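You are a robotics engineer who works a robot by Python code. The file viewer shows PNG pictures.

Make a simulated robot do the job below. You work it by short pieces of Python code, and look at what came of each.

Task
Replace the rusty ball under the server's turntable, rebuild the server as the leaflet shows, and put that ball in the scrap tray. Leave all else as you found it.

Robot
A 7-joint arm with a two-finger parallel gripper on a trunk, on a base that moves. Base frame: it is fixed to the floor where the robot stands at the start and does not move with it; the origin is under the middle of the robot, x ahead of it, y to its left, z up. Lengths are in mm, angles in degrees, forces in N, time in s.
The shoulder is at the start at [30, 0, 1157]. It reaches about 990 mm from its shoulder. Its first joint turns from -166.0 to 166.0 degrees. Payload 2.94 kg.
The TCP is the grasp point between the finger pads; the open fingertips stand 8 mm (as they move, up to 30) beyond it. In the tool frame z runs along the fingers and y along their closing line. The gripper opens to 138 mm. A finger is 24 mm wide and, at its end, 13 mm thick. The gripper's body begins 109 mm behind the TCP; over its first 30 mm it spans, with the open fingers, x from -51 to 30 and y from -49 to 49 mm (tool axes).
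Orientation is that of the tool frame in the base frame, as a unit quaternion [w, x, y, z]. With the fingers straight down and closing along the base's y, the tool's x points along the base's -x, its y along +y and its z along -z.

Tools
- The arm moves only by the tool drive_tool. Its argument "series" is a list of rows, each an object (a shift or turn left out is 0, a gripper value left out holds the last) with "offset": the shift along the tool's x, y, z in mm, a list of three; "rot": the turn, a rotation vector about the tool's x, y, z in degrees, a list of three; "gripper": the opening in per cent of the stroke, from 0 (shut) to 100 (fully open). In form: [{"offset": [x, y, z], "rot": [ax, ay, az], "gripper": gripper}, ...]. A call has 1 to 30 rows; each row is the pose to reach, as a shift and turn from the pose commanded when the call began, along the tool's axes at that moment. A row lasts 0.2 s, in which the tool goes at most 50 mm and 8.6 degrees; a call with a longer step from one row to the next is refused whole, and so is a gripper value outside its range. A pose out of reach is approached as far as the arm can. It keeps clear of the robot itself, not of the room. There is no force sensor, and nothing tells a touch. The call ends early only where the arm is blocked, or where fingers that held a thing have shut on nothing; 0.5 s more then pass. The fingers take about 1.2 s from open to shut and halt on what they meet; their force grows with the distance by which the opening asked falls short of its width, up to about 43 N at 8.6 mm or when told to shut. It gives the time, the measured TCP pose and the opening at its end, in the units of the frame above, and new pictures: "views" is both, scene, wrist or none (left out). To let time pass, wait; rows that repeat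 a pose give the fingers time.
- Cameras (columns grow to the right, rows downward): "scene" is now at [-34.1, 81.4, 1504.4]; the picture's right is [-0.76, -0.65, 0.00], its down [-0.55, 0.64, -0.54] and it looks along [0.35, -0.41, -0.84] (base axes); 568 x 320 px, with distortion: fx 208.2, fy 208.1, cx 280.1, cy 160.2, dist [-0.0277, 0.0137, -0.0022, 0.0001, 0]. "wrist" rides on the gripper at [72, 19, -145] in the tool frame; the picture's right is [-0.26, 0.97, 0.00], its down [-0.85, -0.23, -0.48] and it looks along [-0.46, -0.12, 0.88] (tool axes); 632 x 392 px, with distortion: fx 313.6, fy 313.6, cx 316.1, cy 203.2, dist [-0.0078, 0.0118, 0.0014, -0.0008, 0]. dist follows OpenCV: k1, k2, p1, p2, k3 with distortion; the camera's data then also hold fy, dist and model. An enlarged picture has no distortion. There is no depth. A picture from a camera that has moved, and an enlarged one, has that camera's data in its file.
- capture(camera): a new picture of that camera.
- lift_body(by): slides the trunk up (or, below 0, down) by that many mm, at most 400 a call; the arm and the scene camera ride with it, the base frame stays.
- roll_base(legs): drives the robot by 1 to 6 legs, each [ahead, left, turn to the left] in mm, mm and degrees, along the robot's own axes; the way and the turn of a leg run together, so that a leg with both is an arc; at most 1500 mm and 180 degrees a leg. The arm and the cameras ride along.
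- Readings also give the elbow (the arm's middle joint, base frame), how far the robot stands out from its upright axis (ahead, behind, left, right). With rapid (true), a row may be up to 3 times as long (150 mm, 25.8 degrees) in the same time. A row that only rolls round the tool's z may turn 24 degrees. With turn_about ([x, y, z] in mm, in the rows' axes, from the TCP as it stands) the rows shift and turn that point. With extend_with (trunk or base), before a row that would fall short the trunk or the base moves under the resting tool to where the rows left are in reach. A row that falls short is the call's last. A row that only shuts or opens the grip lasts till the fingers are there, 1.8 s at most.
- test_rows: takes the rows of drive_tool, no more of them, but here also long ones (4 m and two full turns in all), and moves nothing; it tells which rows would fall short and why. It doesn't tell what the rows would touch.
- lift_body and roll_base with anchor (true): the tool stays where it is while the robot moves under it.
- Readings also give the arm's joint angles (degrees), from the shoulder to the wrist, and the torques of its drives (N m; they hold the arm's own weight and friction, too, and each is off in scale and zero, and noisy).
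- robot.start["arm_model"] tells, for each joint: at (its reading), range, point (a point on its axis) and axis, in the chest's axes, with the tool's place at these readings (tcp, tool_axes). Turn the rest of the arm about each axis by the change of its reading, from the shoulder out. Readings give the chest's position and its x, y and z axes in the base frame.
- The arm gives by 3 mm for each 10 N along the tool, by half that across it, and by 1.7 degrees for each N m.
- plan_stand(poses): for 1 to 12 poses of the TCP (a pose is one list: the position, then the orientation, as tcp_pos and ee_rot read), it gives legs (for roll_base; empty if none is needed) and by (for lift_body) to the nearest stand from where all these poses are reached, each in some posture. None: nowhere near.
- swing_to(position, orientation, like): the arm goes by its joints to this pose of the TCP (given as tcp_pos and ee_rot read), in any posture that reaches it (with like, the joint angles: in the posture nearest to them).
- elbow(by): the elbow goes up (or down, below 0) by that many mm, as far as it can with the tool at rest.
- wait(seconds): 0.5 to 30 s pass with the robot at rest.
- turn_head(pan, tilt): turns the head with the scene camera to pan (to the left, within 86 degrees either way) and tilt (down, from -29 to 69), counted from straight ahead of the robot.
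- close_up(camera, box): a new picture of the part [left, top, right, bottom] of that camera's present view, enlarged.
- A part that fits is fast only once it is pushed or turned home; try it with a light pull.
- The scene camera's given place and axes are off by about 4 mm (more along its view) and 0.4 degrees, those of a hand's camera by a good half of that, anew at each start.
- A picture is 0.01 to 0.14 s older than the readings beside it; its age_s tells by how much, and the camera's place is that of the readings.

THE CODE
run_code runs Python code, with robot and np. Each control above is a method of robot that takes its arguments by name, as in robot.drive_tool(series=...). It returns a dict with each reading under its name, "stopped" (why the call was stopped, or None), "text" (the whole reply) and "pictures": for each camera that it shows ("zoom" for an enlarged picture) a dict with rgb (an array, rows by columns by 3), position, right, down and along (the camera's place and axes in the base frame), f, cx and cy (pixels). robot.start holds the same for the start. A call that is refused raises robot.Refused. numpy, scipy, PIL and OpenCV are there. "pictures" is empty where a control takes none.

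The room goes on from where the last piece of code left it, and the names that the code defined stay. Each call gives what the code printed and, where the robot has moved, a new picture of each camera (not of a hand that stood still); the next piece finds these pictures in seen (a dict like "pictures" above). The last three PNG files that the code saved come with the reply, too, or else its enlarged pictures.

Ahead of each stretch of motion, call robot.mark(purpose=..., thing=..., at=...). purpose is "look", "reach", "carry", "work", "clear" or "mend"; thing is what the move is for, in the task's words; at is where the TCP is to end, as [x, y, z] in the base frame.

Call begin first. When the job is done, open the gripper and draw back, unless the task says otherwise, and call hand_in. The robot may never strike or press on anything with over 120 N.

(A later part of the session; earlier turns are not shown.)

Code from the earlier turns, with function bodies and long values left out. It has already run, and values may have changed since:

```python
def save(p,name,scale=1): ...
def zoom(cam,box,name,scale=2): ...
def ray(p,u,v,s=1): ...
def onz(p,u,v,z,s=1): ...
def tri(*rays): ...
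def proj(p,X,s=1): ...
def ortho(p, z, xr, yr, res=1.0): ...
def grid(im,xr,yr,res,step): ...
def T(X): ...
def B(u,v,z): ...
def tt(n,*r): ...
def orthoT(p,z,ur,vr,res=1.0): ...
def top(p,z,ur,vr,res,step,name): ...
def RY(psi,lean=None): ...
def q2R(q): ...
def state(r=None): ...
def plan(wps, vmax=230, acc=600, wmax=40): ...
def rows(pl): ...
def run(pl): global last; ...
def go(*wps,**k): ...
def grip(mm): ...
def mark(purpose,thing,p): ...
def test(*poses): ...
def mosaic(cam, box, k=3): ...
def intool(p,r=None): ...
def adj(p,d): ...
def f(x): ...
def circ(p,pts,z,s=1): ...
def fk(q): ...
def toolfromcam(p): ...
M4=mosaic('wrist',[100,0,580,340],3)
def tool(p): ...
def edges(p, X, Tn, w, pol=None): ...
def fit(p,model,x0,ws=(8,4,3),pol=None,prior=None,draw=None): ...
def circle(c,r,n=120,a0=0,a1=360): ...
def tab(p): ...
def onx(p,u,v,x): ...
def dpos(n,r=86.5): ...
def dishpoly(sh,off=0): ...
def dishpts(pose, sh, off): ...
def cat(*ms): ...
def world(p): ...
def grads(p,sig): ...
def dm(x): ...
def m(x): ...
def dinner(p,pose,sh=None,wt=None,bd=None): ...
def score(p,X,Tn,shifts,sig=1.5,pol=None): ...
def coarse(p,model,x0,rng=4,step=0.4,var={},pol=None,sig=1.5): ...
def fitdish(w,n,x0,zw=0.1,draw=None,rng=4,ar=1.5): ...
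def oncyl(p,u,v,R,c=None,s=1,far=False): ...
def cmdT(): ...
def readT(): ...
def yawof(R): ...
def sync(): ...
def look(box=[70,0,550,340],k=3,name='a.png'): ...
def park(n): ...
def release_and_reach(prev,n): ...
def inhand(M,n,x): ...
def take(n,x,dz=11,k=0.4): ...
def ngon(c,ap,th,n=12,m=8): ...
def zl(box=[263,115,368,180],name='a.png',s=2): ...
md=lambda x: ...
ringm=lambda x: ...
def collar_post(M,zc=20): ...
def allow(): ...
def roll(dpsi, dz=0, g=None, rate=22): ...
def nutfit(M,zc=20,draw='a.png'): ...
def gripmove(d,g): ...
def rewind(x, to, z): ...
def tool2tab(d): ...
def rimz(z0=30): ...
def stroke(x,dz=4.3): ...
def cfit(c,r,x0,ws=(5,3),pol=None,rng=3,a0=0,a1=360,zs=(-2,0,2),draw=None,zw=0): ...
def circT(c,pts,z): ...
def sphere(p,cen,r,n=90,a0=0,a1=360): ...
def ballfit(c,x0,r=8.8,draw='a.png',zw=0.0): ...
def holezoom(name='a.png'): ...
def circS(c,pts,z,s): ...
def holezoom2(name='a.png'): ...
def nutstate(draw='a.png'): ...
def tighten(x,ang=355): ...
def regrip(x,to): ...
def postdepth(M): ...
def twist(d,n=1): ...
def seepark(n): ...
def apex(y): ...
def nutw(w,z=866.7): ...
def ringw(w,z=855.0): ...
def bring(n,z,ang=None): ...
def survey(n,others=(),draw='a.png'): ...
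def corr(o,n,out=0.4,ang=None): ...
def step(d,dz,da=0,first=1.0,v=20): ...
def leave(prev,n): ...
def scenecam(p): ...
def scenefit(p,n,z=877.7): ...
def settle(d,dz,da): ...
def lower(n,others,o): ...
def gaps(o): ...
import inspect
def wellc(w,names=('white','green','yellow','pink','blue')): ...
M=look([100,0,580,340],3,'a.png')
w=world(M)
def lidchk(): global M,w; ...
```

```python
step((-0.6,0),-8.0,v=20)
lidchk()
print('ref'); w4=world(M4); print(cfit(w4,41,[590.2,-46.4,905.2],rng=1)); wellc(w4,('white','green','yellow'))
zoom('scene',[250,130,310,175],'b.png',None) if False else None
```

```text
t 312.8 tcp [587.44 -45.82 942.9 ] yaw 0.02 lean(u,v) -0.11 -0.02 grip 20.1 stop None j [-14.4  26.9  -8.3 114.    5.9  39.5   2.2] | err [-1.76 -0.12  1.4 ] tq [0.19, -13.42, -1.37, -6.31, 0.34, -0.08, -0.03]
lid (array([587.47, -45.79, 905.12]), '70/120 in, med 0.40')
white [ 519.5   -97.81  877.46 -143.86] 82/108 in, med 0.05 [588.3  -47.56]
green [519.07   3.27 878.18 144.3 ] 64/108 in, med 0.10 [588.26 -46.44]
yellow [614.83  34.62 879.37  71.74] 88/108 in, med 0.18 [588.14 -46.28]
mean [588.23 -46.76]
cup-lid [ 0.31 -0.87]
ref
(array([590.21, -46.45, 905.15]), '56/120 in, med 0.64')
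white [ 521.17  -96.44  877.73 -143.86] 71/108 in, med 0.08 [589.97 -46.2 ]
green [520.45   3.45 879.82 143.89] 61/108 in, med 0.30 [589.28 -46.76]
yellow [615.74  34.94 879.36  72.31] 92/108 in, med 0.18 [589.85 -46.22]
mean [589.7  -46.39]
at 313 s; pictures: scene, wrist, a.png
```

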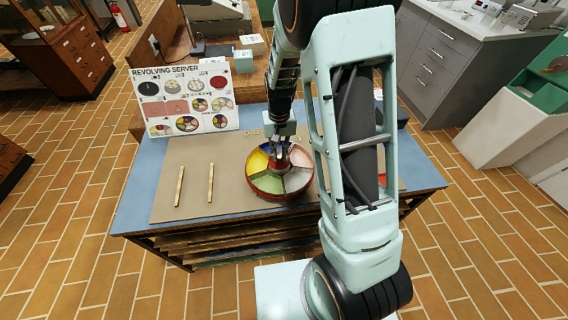

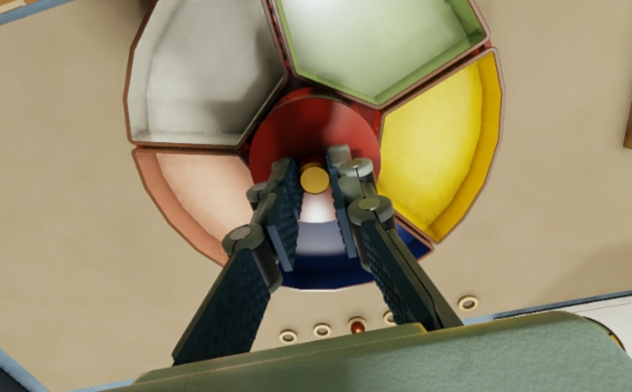

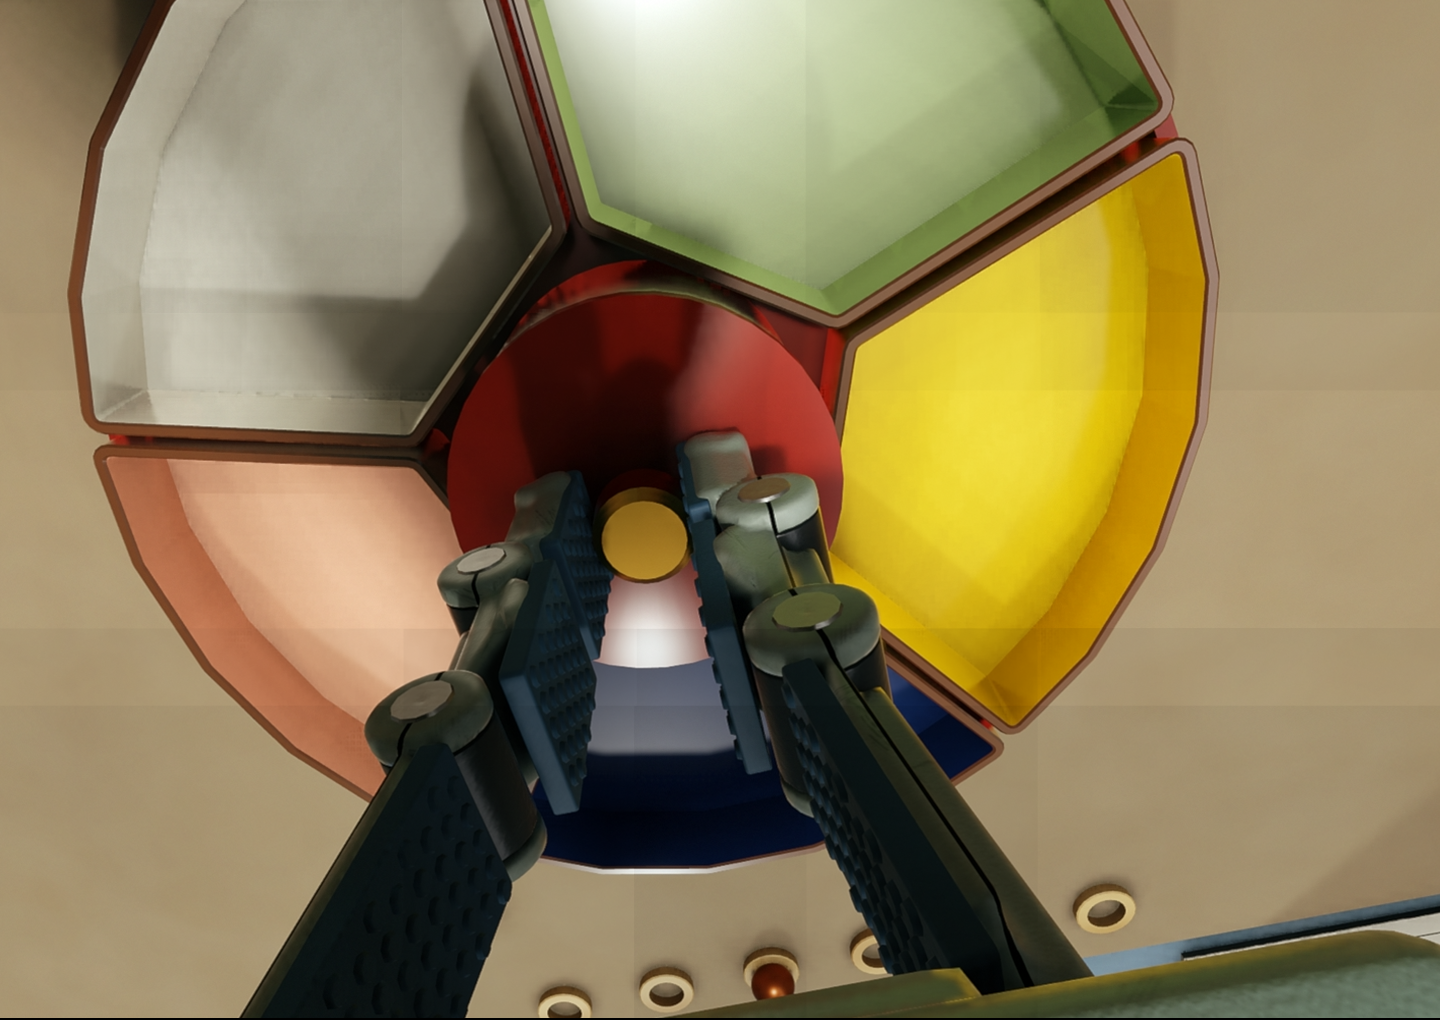

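```python
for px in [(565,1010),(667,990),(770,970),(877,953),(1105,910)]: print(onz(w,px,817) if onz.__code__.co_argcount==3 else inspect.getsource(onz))
p=cmdT()
mark('clear','lid',(p[0],p[1],975))
grip(32)
mark('reach','rusty ball',(840.8,-61.6,846.8))
go(dict(p=(p[0],p[1],978),r=12,g=32),dict(p=(700,-53,972),r=60,g=30),dict(p=(840.8,-61.6,915),r=25,g=27),dict(p=(840.8,-61.6,866),v=80,g=27))
M=look([200,90,440,260],5,'a.png')
print(ballfit(tool(M),[1,0,44]))
zoom('scene',[232,125,327,200],'b.png')
```

```text
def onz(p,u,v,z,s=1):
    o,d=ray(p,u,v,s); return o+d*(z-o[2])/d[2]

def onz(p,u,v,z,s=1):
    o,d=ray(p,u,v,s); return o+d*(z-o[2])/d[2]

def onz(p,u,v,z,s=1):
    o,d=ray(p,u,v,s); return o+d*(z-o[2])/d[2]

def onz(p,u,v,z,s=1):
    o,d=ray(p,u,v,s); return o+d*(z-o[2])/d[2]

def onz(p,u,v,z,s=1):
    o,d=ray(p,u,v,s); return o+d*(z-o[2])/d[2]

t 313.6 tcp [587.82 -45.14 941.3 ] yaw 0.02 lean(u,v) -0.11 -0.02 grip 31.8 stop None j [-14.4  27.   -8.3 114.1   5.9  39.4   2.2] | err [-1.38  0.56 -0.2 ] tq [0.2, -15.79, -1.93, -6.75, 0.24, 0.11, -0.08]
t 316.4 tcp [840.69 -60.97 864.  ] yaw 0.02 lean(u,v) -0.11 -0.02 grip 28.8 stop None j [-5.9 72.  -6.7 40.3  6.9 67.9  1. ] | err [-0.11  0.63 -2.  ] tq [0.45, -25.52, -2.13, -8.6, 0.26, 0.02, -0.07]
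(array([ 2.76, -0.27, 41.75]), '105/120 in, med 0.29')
at 316 s; pictures: scene, wrist, a.png, b.png
```

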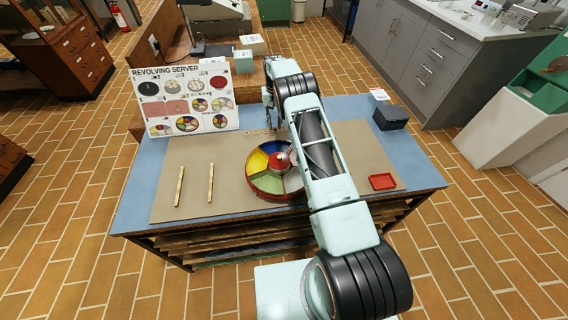

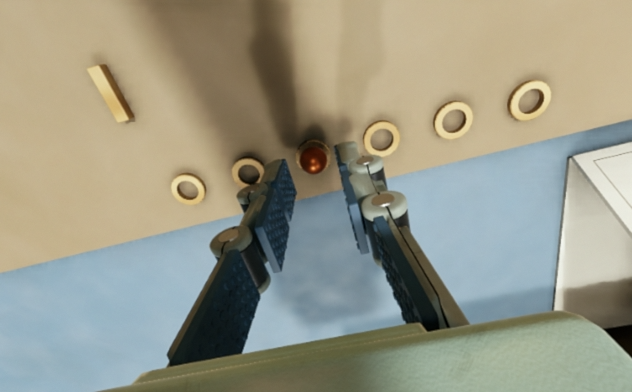

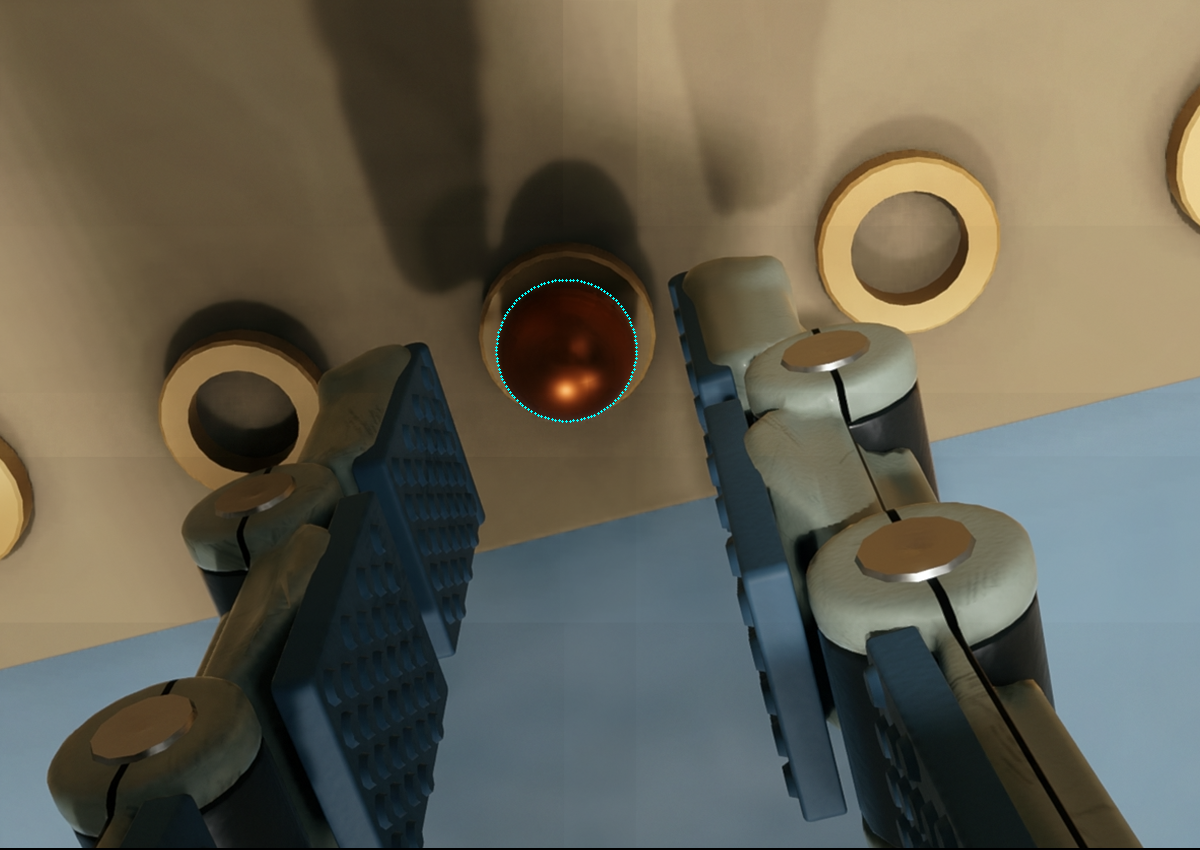

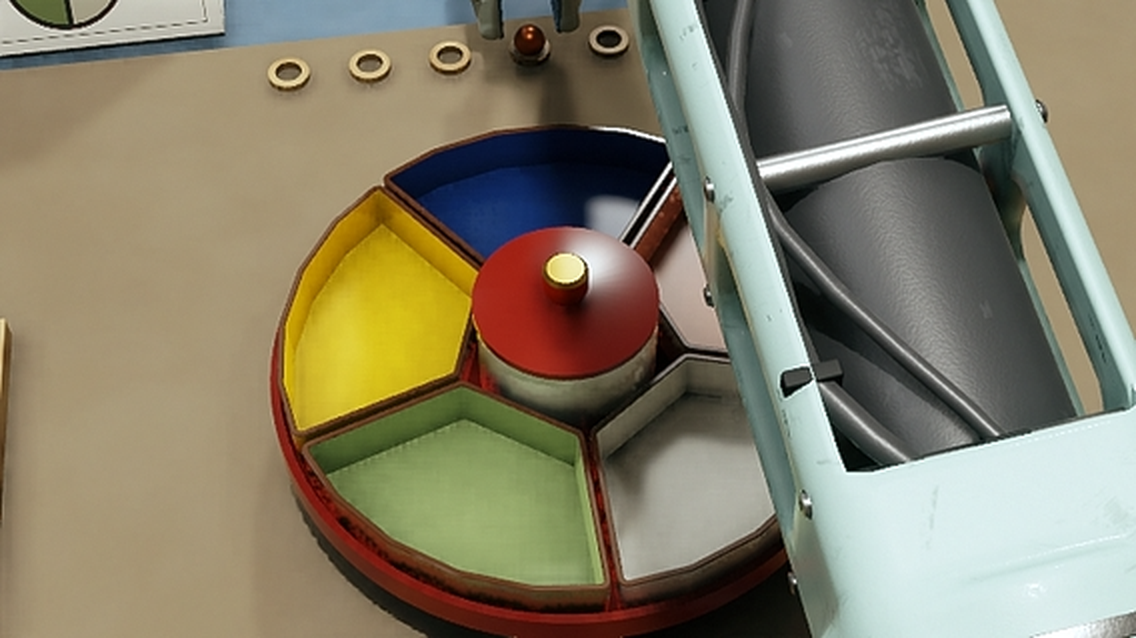

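```python
step((-1.6,-0.2),-17.2,v=35)
M=look([200,90,440,260],5,'a.png')
print(ballfit(tool(M),[1,0,26]))
```

```text
t 317.6 tcp [840.21 -61.69 847.9 ] yaw 0.02 lean(u,v) -0.11 -0.02 grip 28.8 stop None j [-5.9 73.2 -6.6 40.5  6.9 66.5  1. ] | err [ 1.01  0.11 -0.9 ] tq [0.0, -25.67, -1.96, -8.52, 0.25, 0.07, -0.06]
(array([ 1.76, -0.46, 25.51]), '112/120 in, med 0.25')
at 318 s; pictures: scene, wrist, a.png
```

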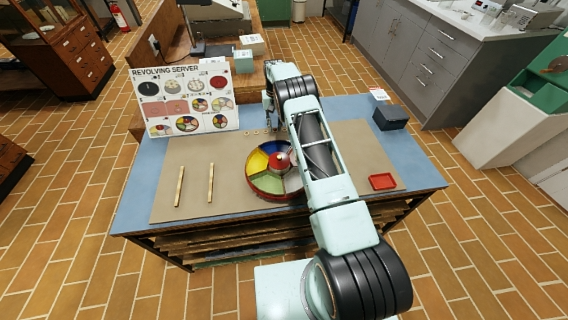

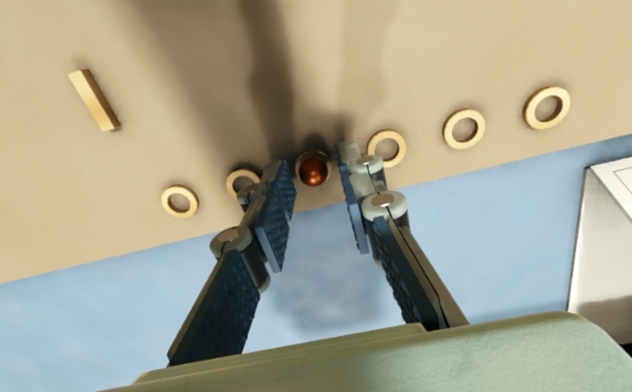

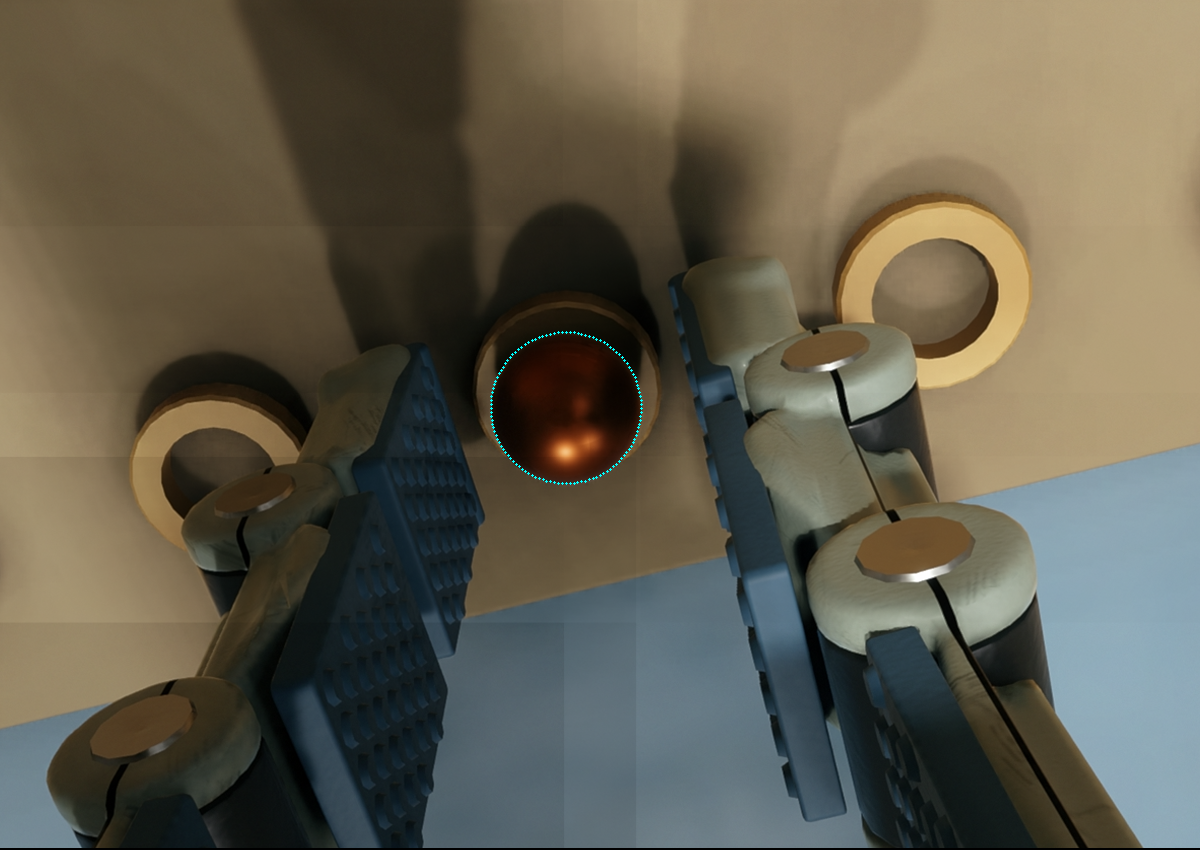

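```python
grip(13.5)
M=look([200,90,440,260],5,'a.png')
print(ballfit(tool(M),[1,0,26]))
Z=zoom('scene',[355,160,415,202],'b.png',2)
print(Z['rgb'].shape)
```

```text
t 318.3 tcp [840.25 -61.78 848.1 ] yaw -0.09 lean(u,v) 0.13 -0.09 grip 18.0 stop None j [-5.9 73.3 -6.7 40.4  6.8 66.5  1.1] | err [ 1.05  0.02 -0.7 ] tq [-1.53, -24.79, -1.28, -9.14, 0.69, 0.04, 0.0]
(array([ 2.14,  0.26, 25.47]), '85/120 in, med 0.34')
(319, 568, 3)
at 318 s; pictures: scene, wrist, a.png, b.png
```

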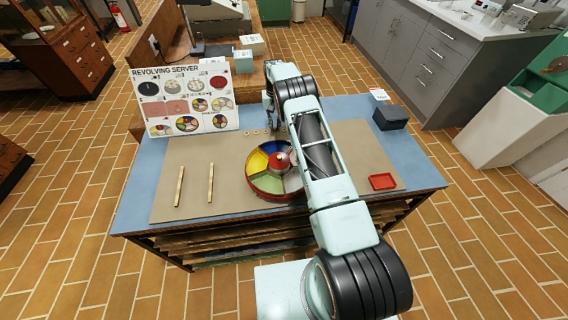

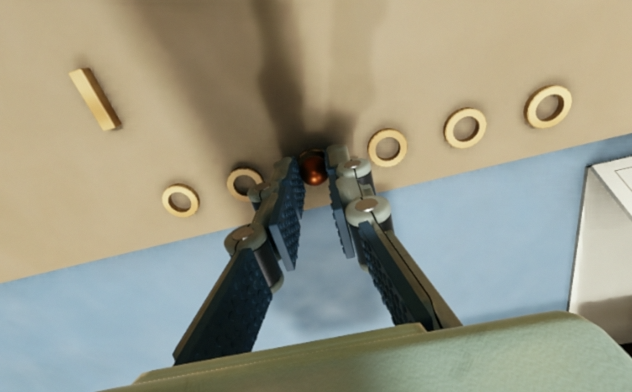

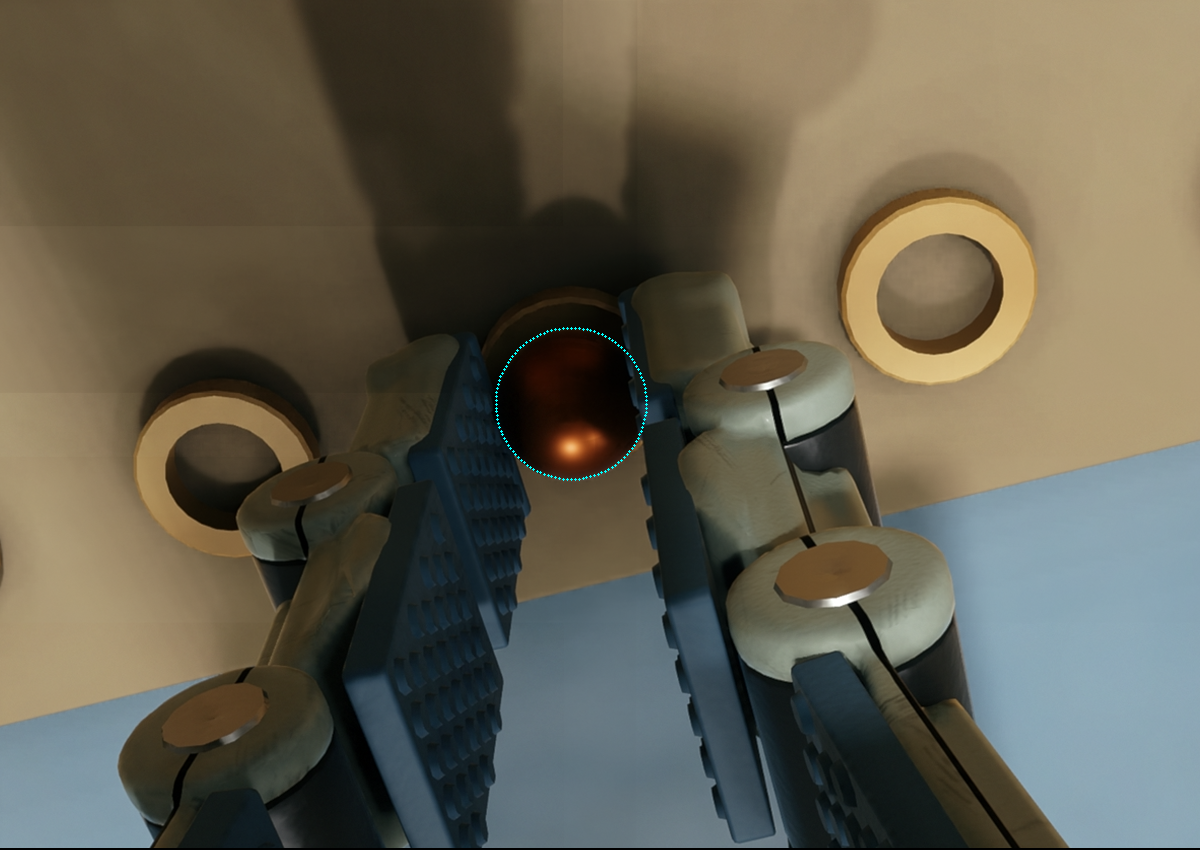

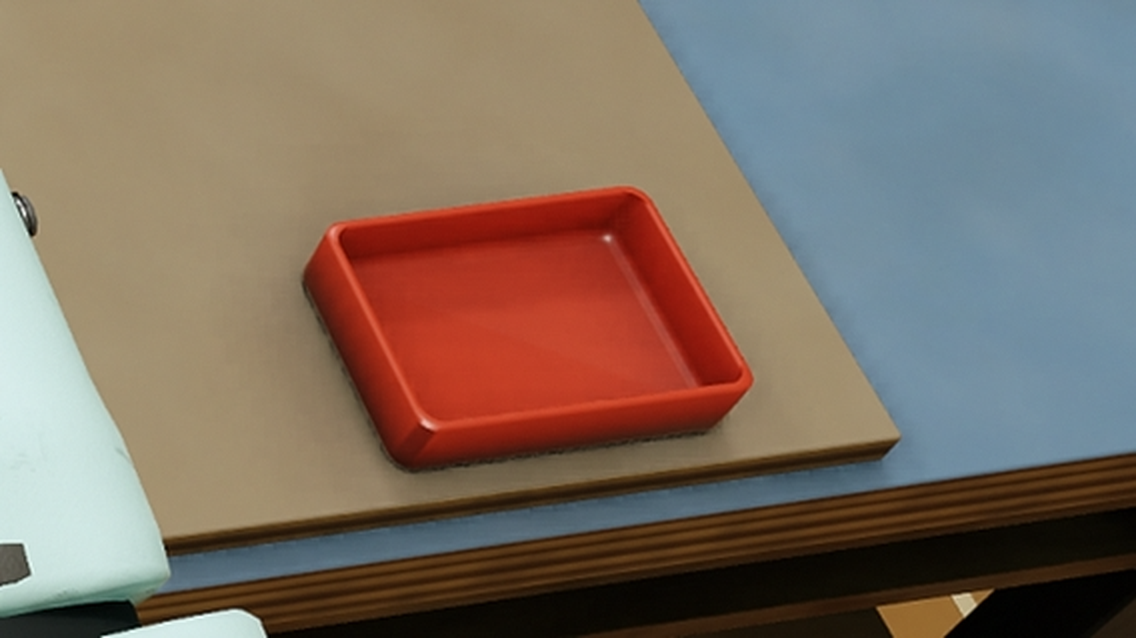

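```python
wz=world(Z)
for px in [(328,222),(640,184),(756,385),(425,434)]: print(onz(wz,px[0]/2,px[1]/2,830))
mark('carry','rusty ball to the scrap tray',(490,-434,850))
p=cmdT()
go(dict(p=(p[0],p[1],865),v=50,r=0),dict(p=(p[0],p[1],922),r=40),dict(p=(490,-434,922),r=30),dict(p=(490,-434,876),v=80),vmax=200)
M=look([160,40,470,260],4,'a.png')
print(ballfit(tool(M),[1,0,26]))
```

```text
Traceback (most recent call last):
  File "code124", line 1, in <module>
    wz=world(Z)
  File "code28", line 5, in world
    o=dict(p);o['position']=p['tcp']+R.apply(CAMP);return tab(o)
                            ~^^^^^^^
KeyError: 'tcp'
at 318 s; pictures: none, as the robot has not moved
```

```python
wz=tab(Z)
cs=np.array([onz(wz,px[0]/2,px[1]/2,830) for px in [(328,222),(640,184),(756,385),(425,434)]]); print(cs,cs.mean(0))
assert np.linalg.norm(cs.mean(0)[:2]-[490,-434])<12
mark('carry','rusty ball to the scrap tray',(490,-434,850))
p=cmdT()
go(dict(p=(p[0],p[1],922),r=40,v=110),dict(p=(490,-434,922),r=30),dict(p=(490,-434,876),v=80),vmax=200)
M=look([160,40,470,260],4,'a.png')
print(ballfit(tool(M),[1,0,26]))
```

```text
[[ 522.11 -391.72  830.  ]
 [ 521.72 -478.63  830.  ]
 [ 459.21 -478.74  830.  ]
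 [ 457.8  -389.74  830.  ]] [ 490.21 -434.71  830.  ]
t 322.8 tcp [ 487.81 -432.83  874.3 ] yaw -0.20 lean(u,v) -0.13 0.09 grip 18.0 stop None j [ 38.2  38.7  -7.7 107.6   8.3  34.5 -51.3] | err [-2.19  1.17 -1.7 ] tq [0.0, -17.95, -2.02, -5.83, 0.29, 0.03, -0.03]
(array([ 2.14,  0.39, 24.88]), '76/120 in, med 0.30')
at 323 s; pictures: scene, wrist, a.png
```

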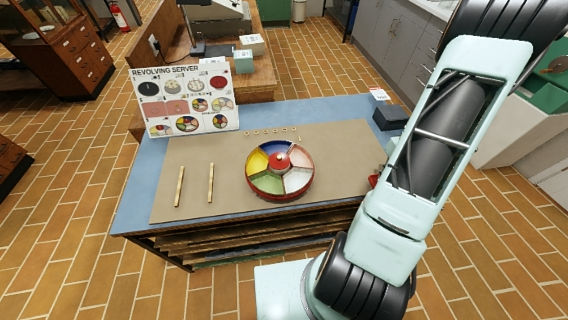

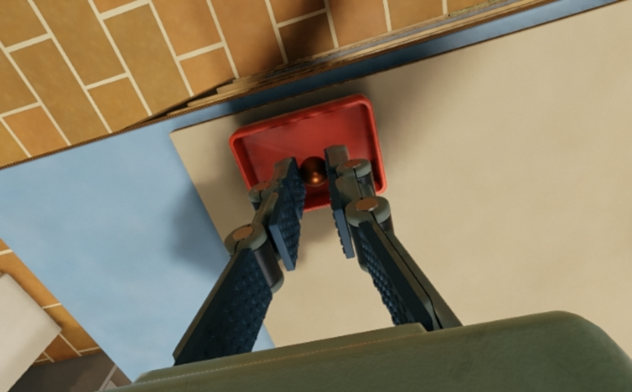

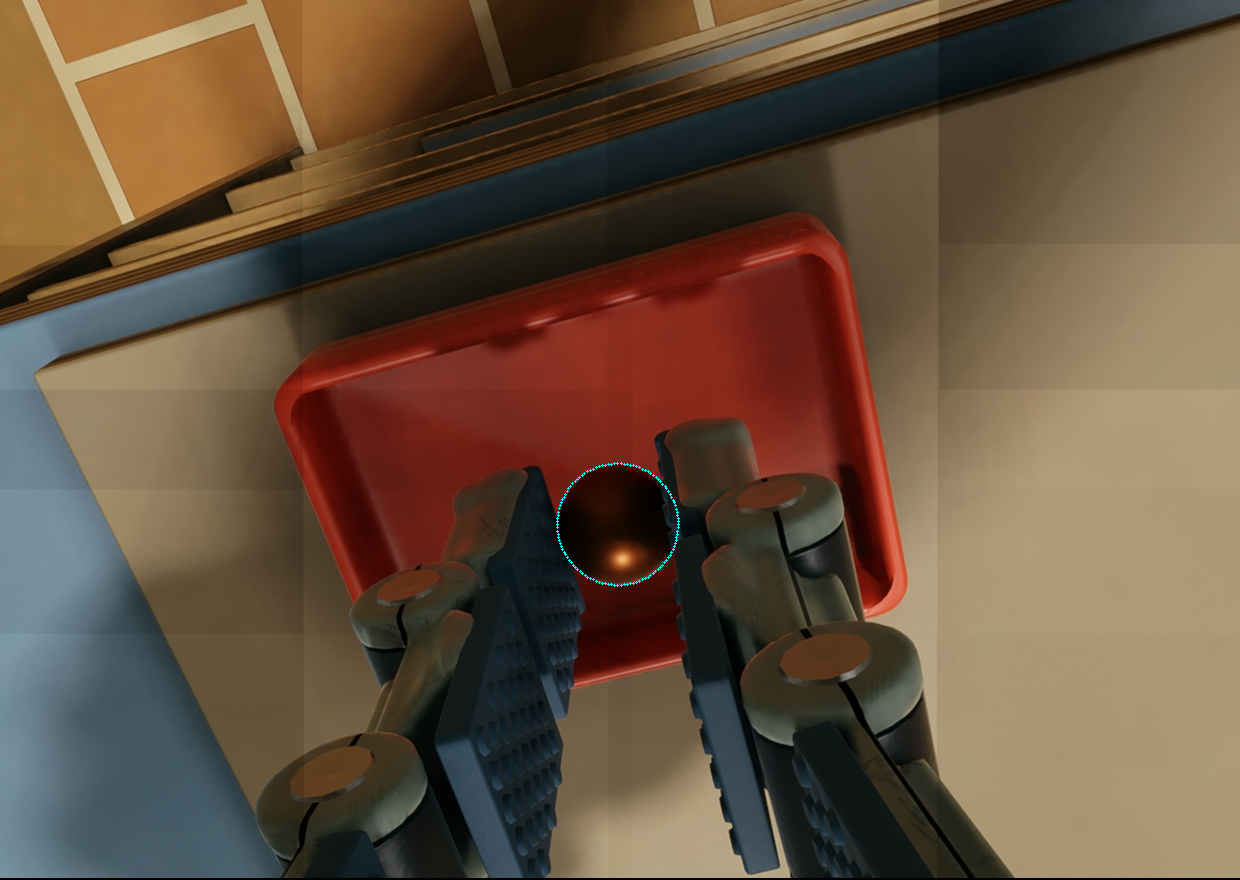

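```python
w=world(M)
print([onz(w,*px,830).round(1) for px in [(270,388),(843,232),(912,608)]])
go(dict(p=(491,-434.5,849.3),v=40))
M=look([160,40,470,260],4,'a.png')
print(ballfit(tool(M),[1,0,26]))
```

```text
[array([ 457.3, -480.2,  830. ]), array([ 457.8, -390.8,  830. ]), array([ 520.9, -390.8,  830. ])]
t 323.9 tcp [ 489.45 -434.02  850.8 ] yaw -0.20 lean(u,v) 0.00 0.00 grip 18.0 stop None j [ 38.6  42.   -7.  106.9   8.7  31.7 -51.5] | err [-1.55  0.48  1.5 ] tq [0.77, -13.5, -1.67, -5.26, 0.29, -0.37, -0.09]
(array([ 3.02,  0.62, 22.97]), '70/120 in, med 0.29')
at 324 s; pictures: scene, wrist, a.png
```

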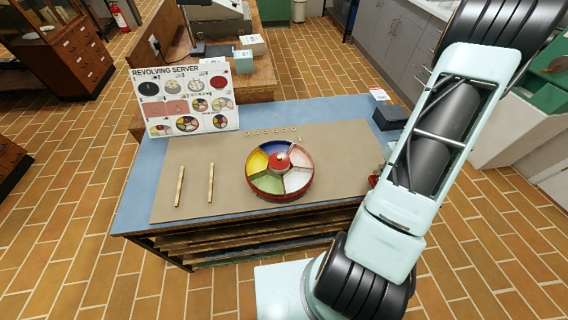

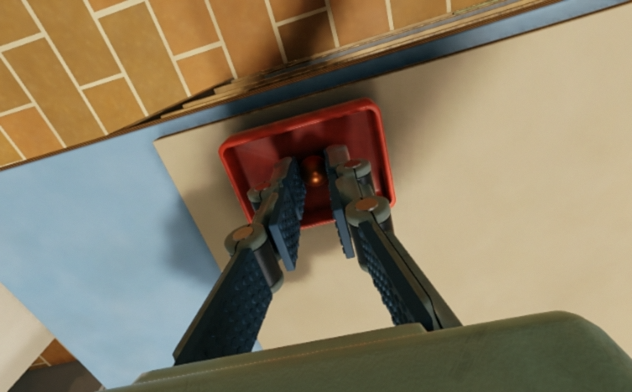

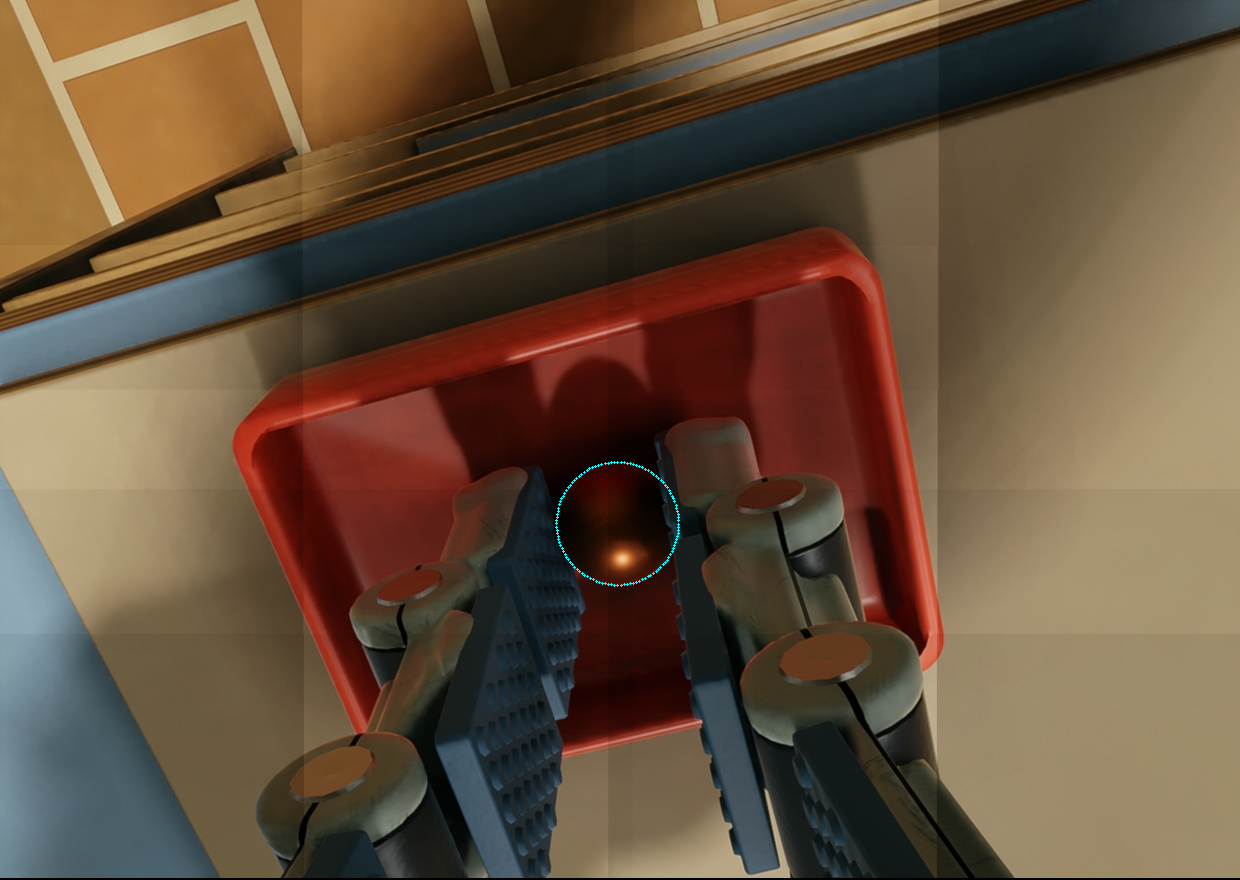

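```python
mark('clear','rusty ball',(491,-434.5,1010))
gripmove((0,0,1.5),28)
go(dict(p=(491,-434.5,885),g=28,v=90,r=0),dict(p=(491,-434.5,1010),g=90))
M=look([160,20,470,240],4,'a.png')
zoom('scene',[232,125,327,205],'b.png')
zoom('scene',[122,58,246,142],'c.png',2.5)
```

```text
t 324.7 tcp [ 490.99 -434.4   848.9 ] yaw -0.20 lean(u,v) -0.13 0.09 grip 28.2 stop None j [ 38.7  42.2  -7.  106.8   8.7  31.7 -51.5] | err [-0.01  0.1  -1.9 ] tq [0.55, -18.43, -2.07, -5.72, 0.26, -0.04, -0.09]
t 326.5 tcp [ 490.72 -433.43 1009.1 ] yaw -0.20 lean(u,v) 0.00 0.00 grip 90.2 stop None j [ 36.3  24.5  -9.6 104.1   4.9  51.9 -48.3] | err [-0.28  1.07 -0.9 ] tq [0.55, -16.08, -2.19, -8.19, 0.19, 0.21, -0.1]
at 327 s; pictures: scene, wrist, a.png, b.png, c.png
```

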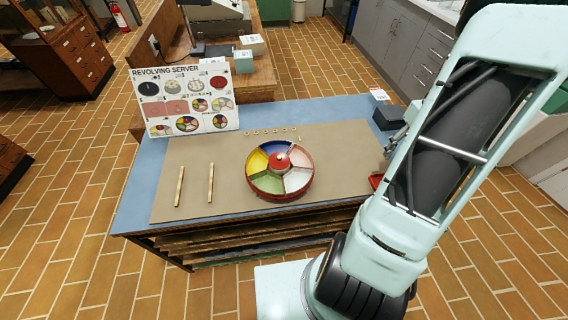

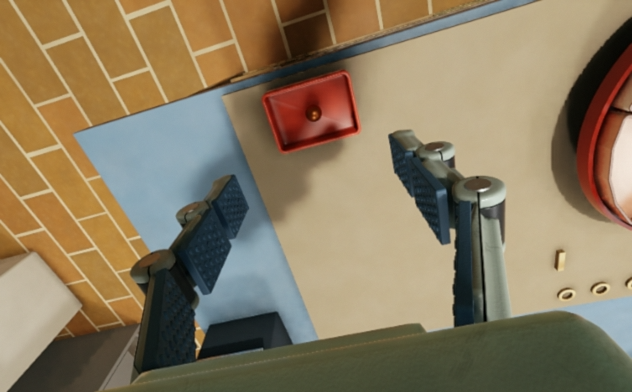

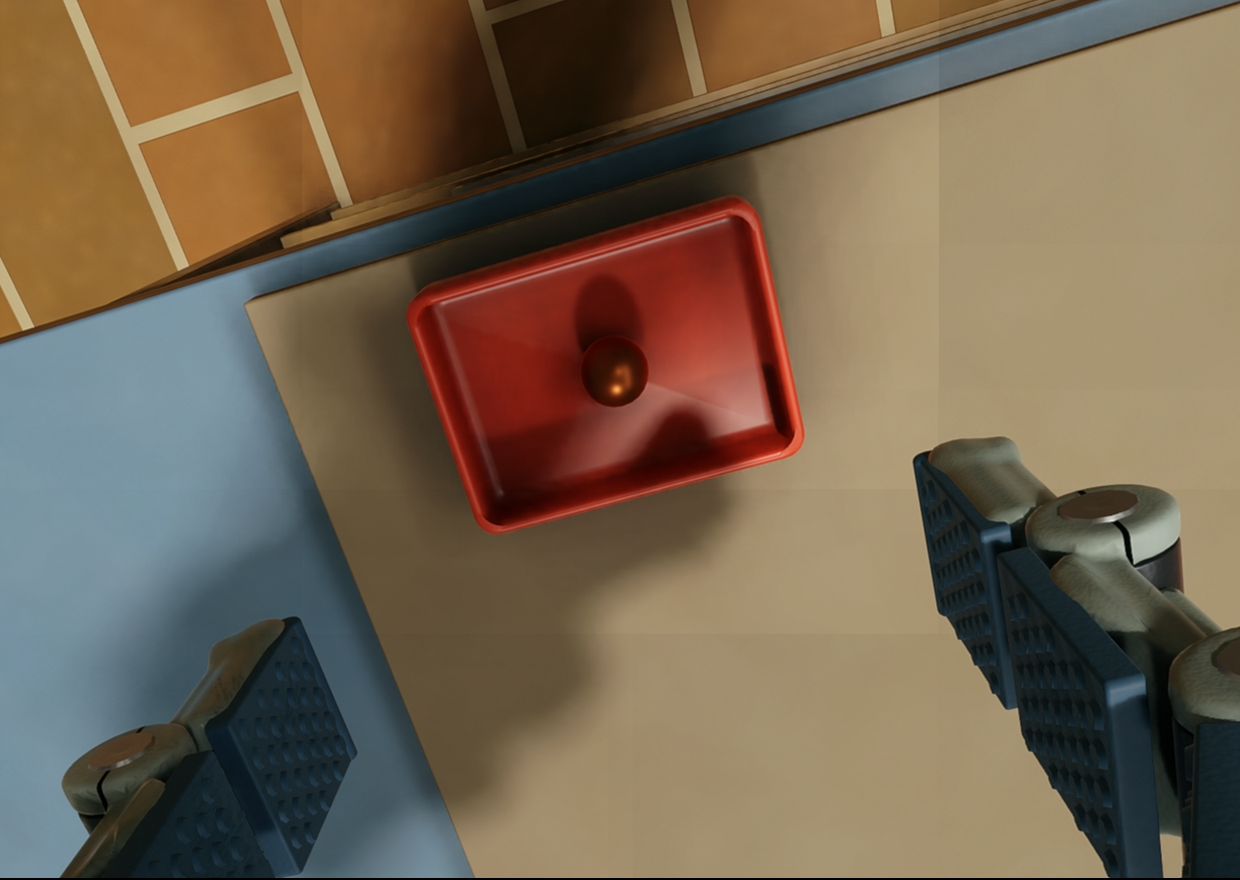

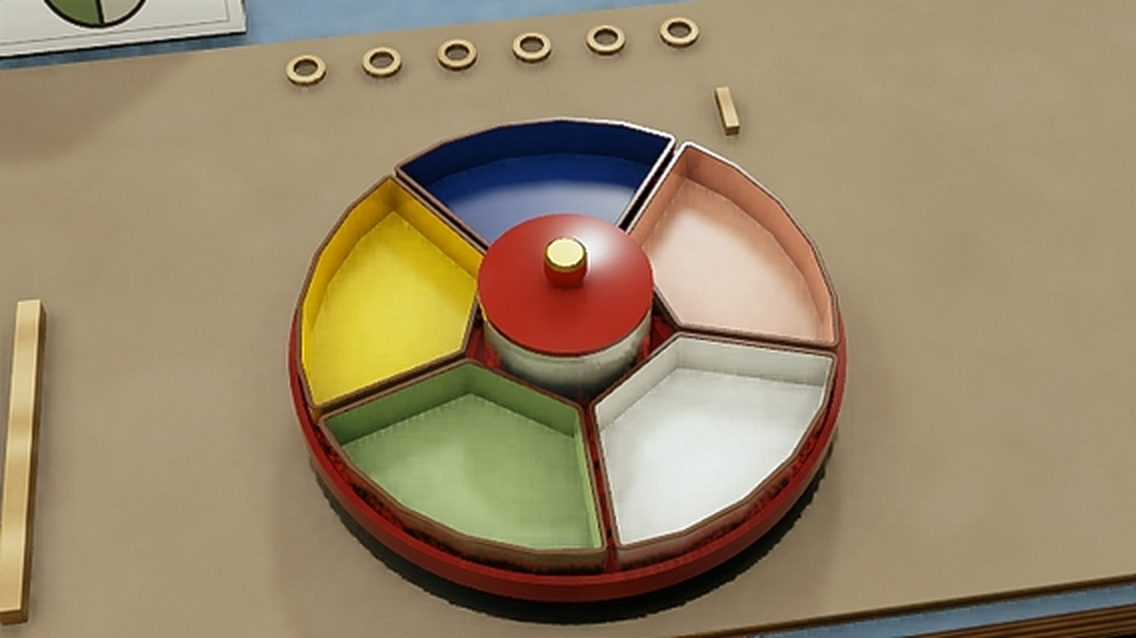

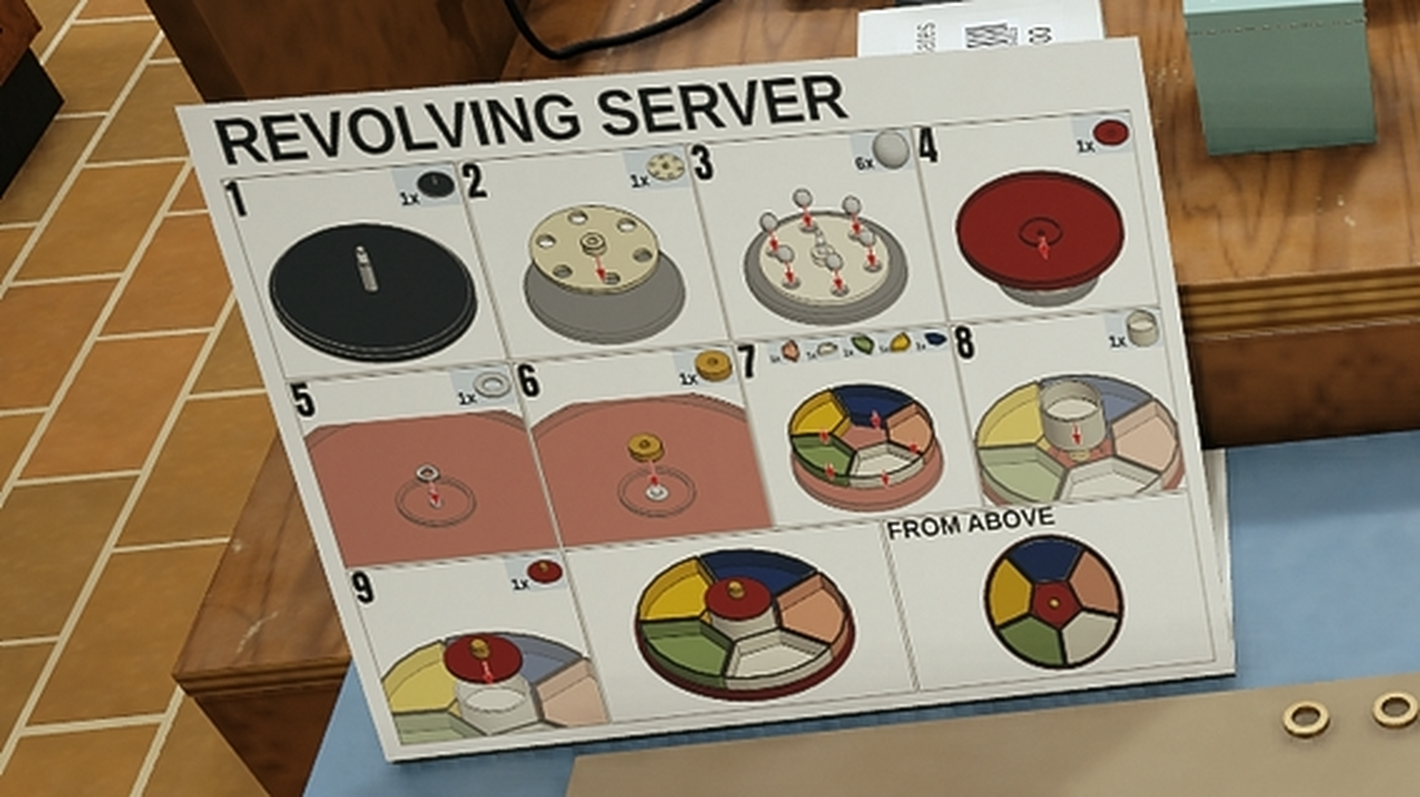

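```python
import time; time.sleep(2)
zoom('scene',[255,143,305,180],'b.png')
zoom('wrist',[245,55,385,165],'a.png',1.5)
```

```text
at 327 s; pictures: b.png, a.png
```

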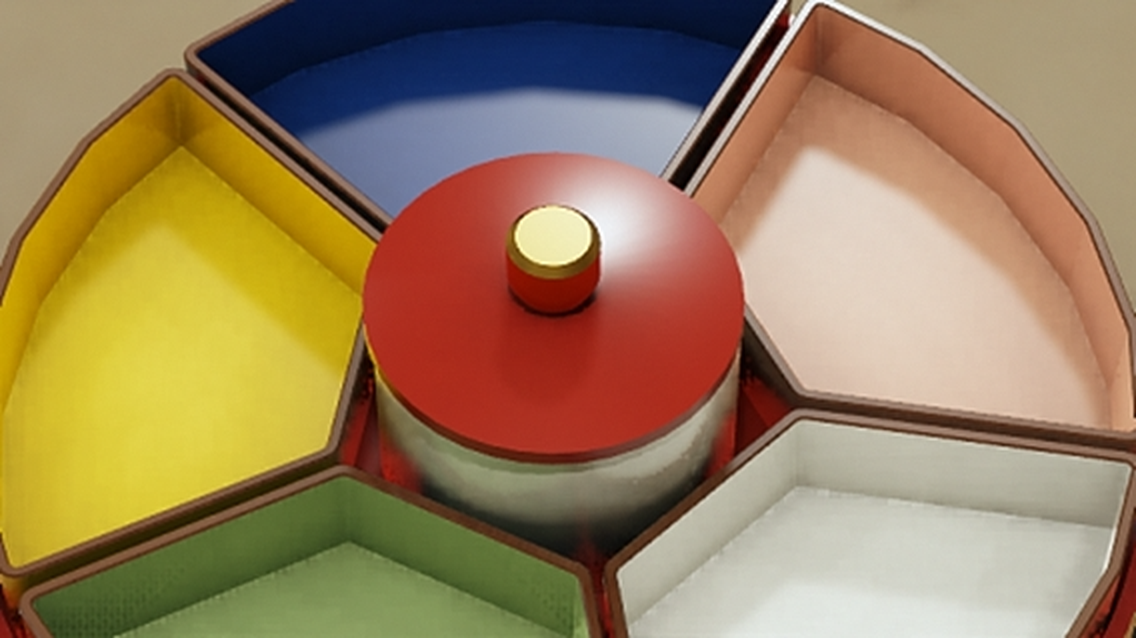

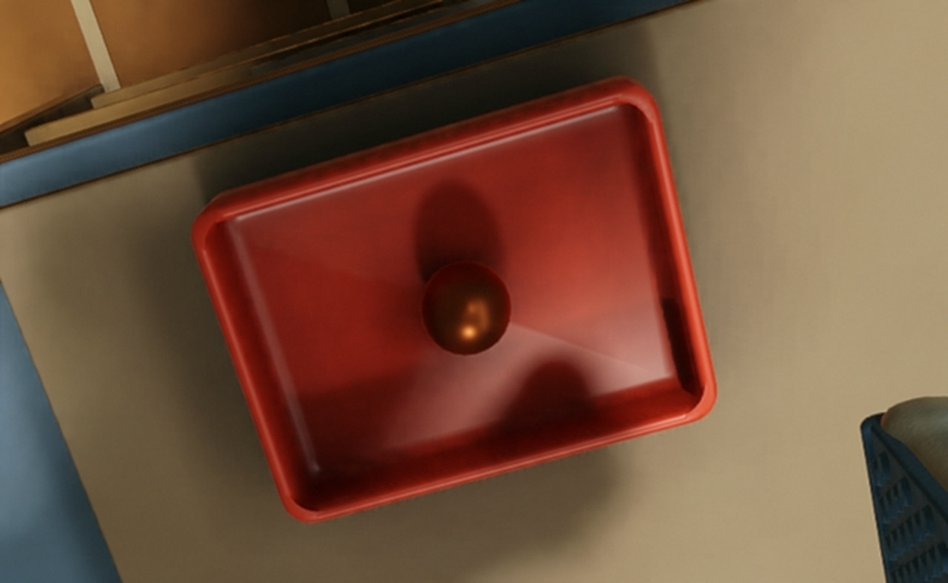

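Request:
hand_in()

```text
Handed in.
```

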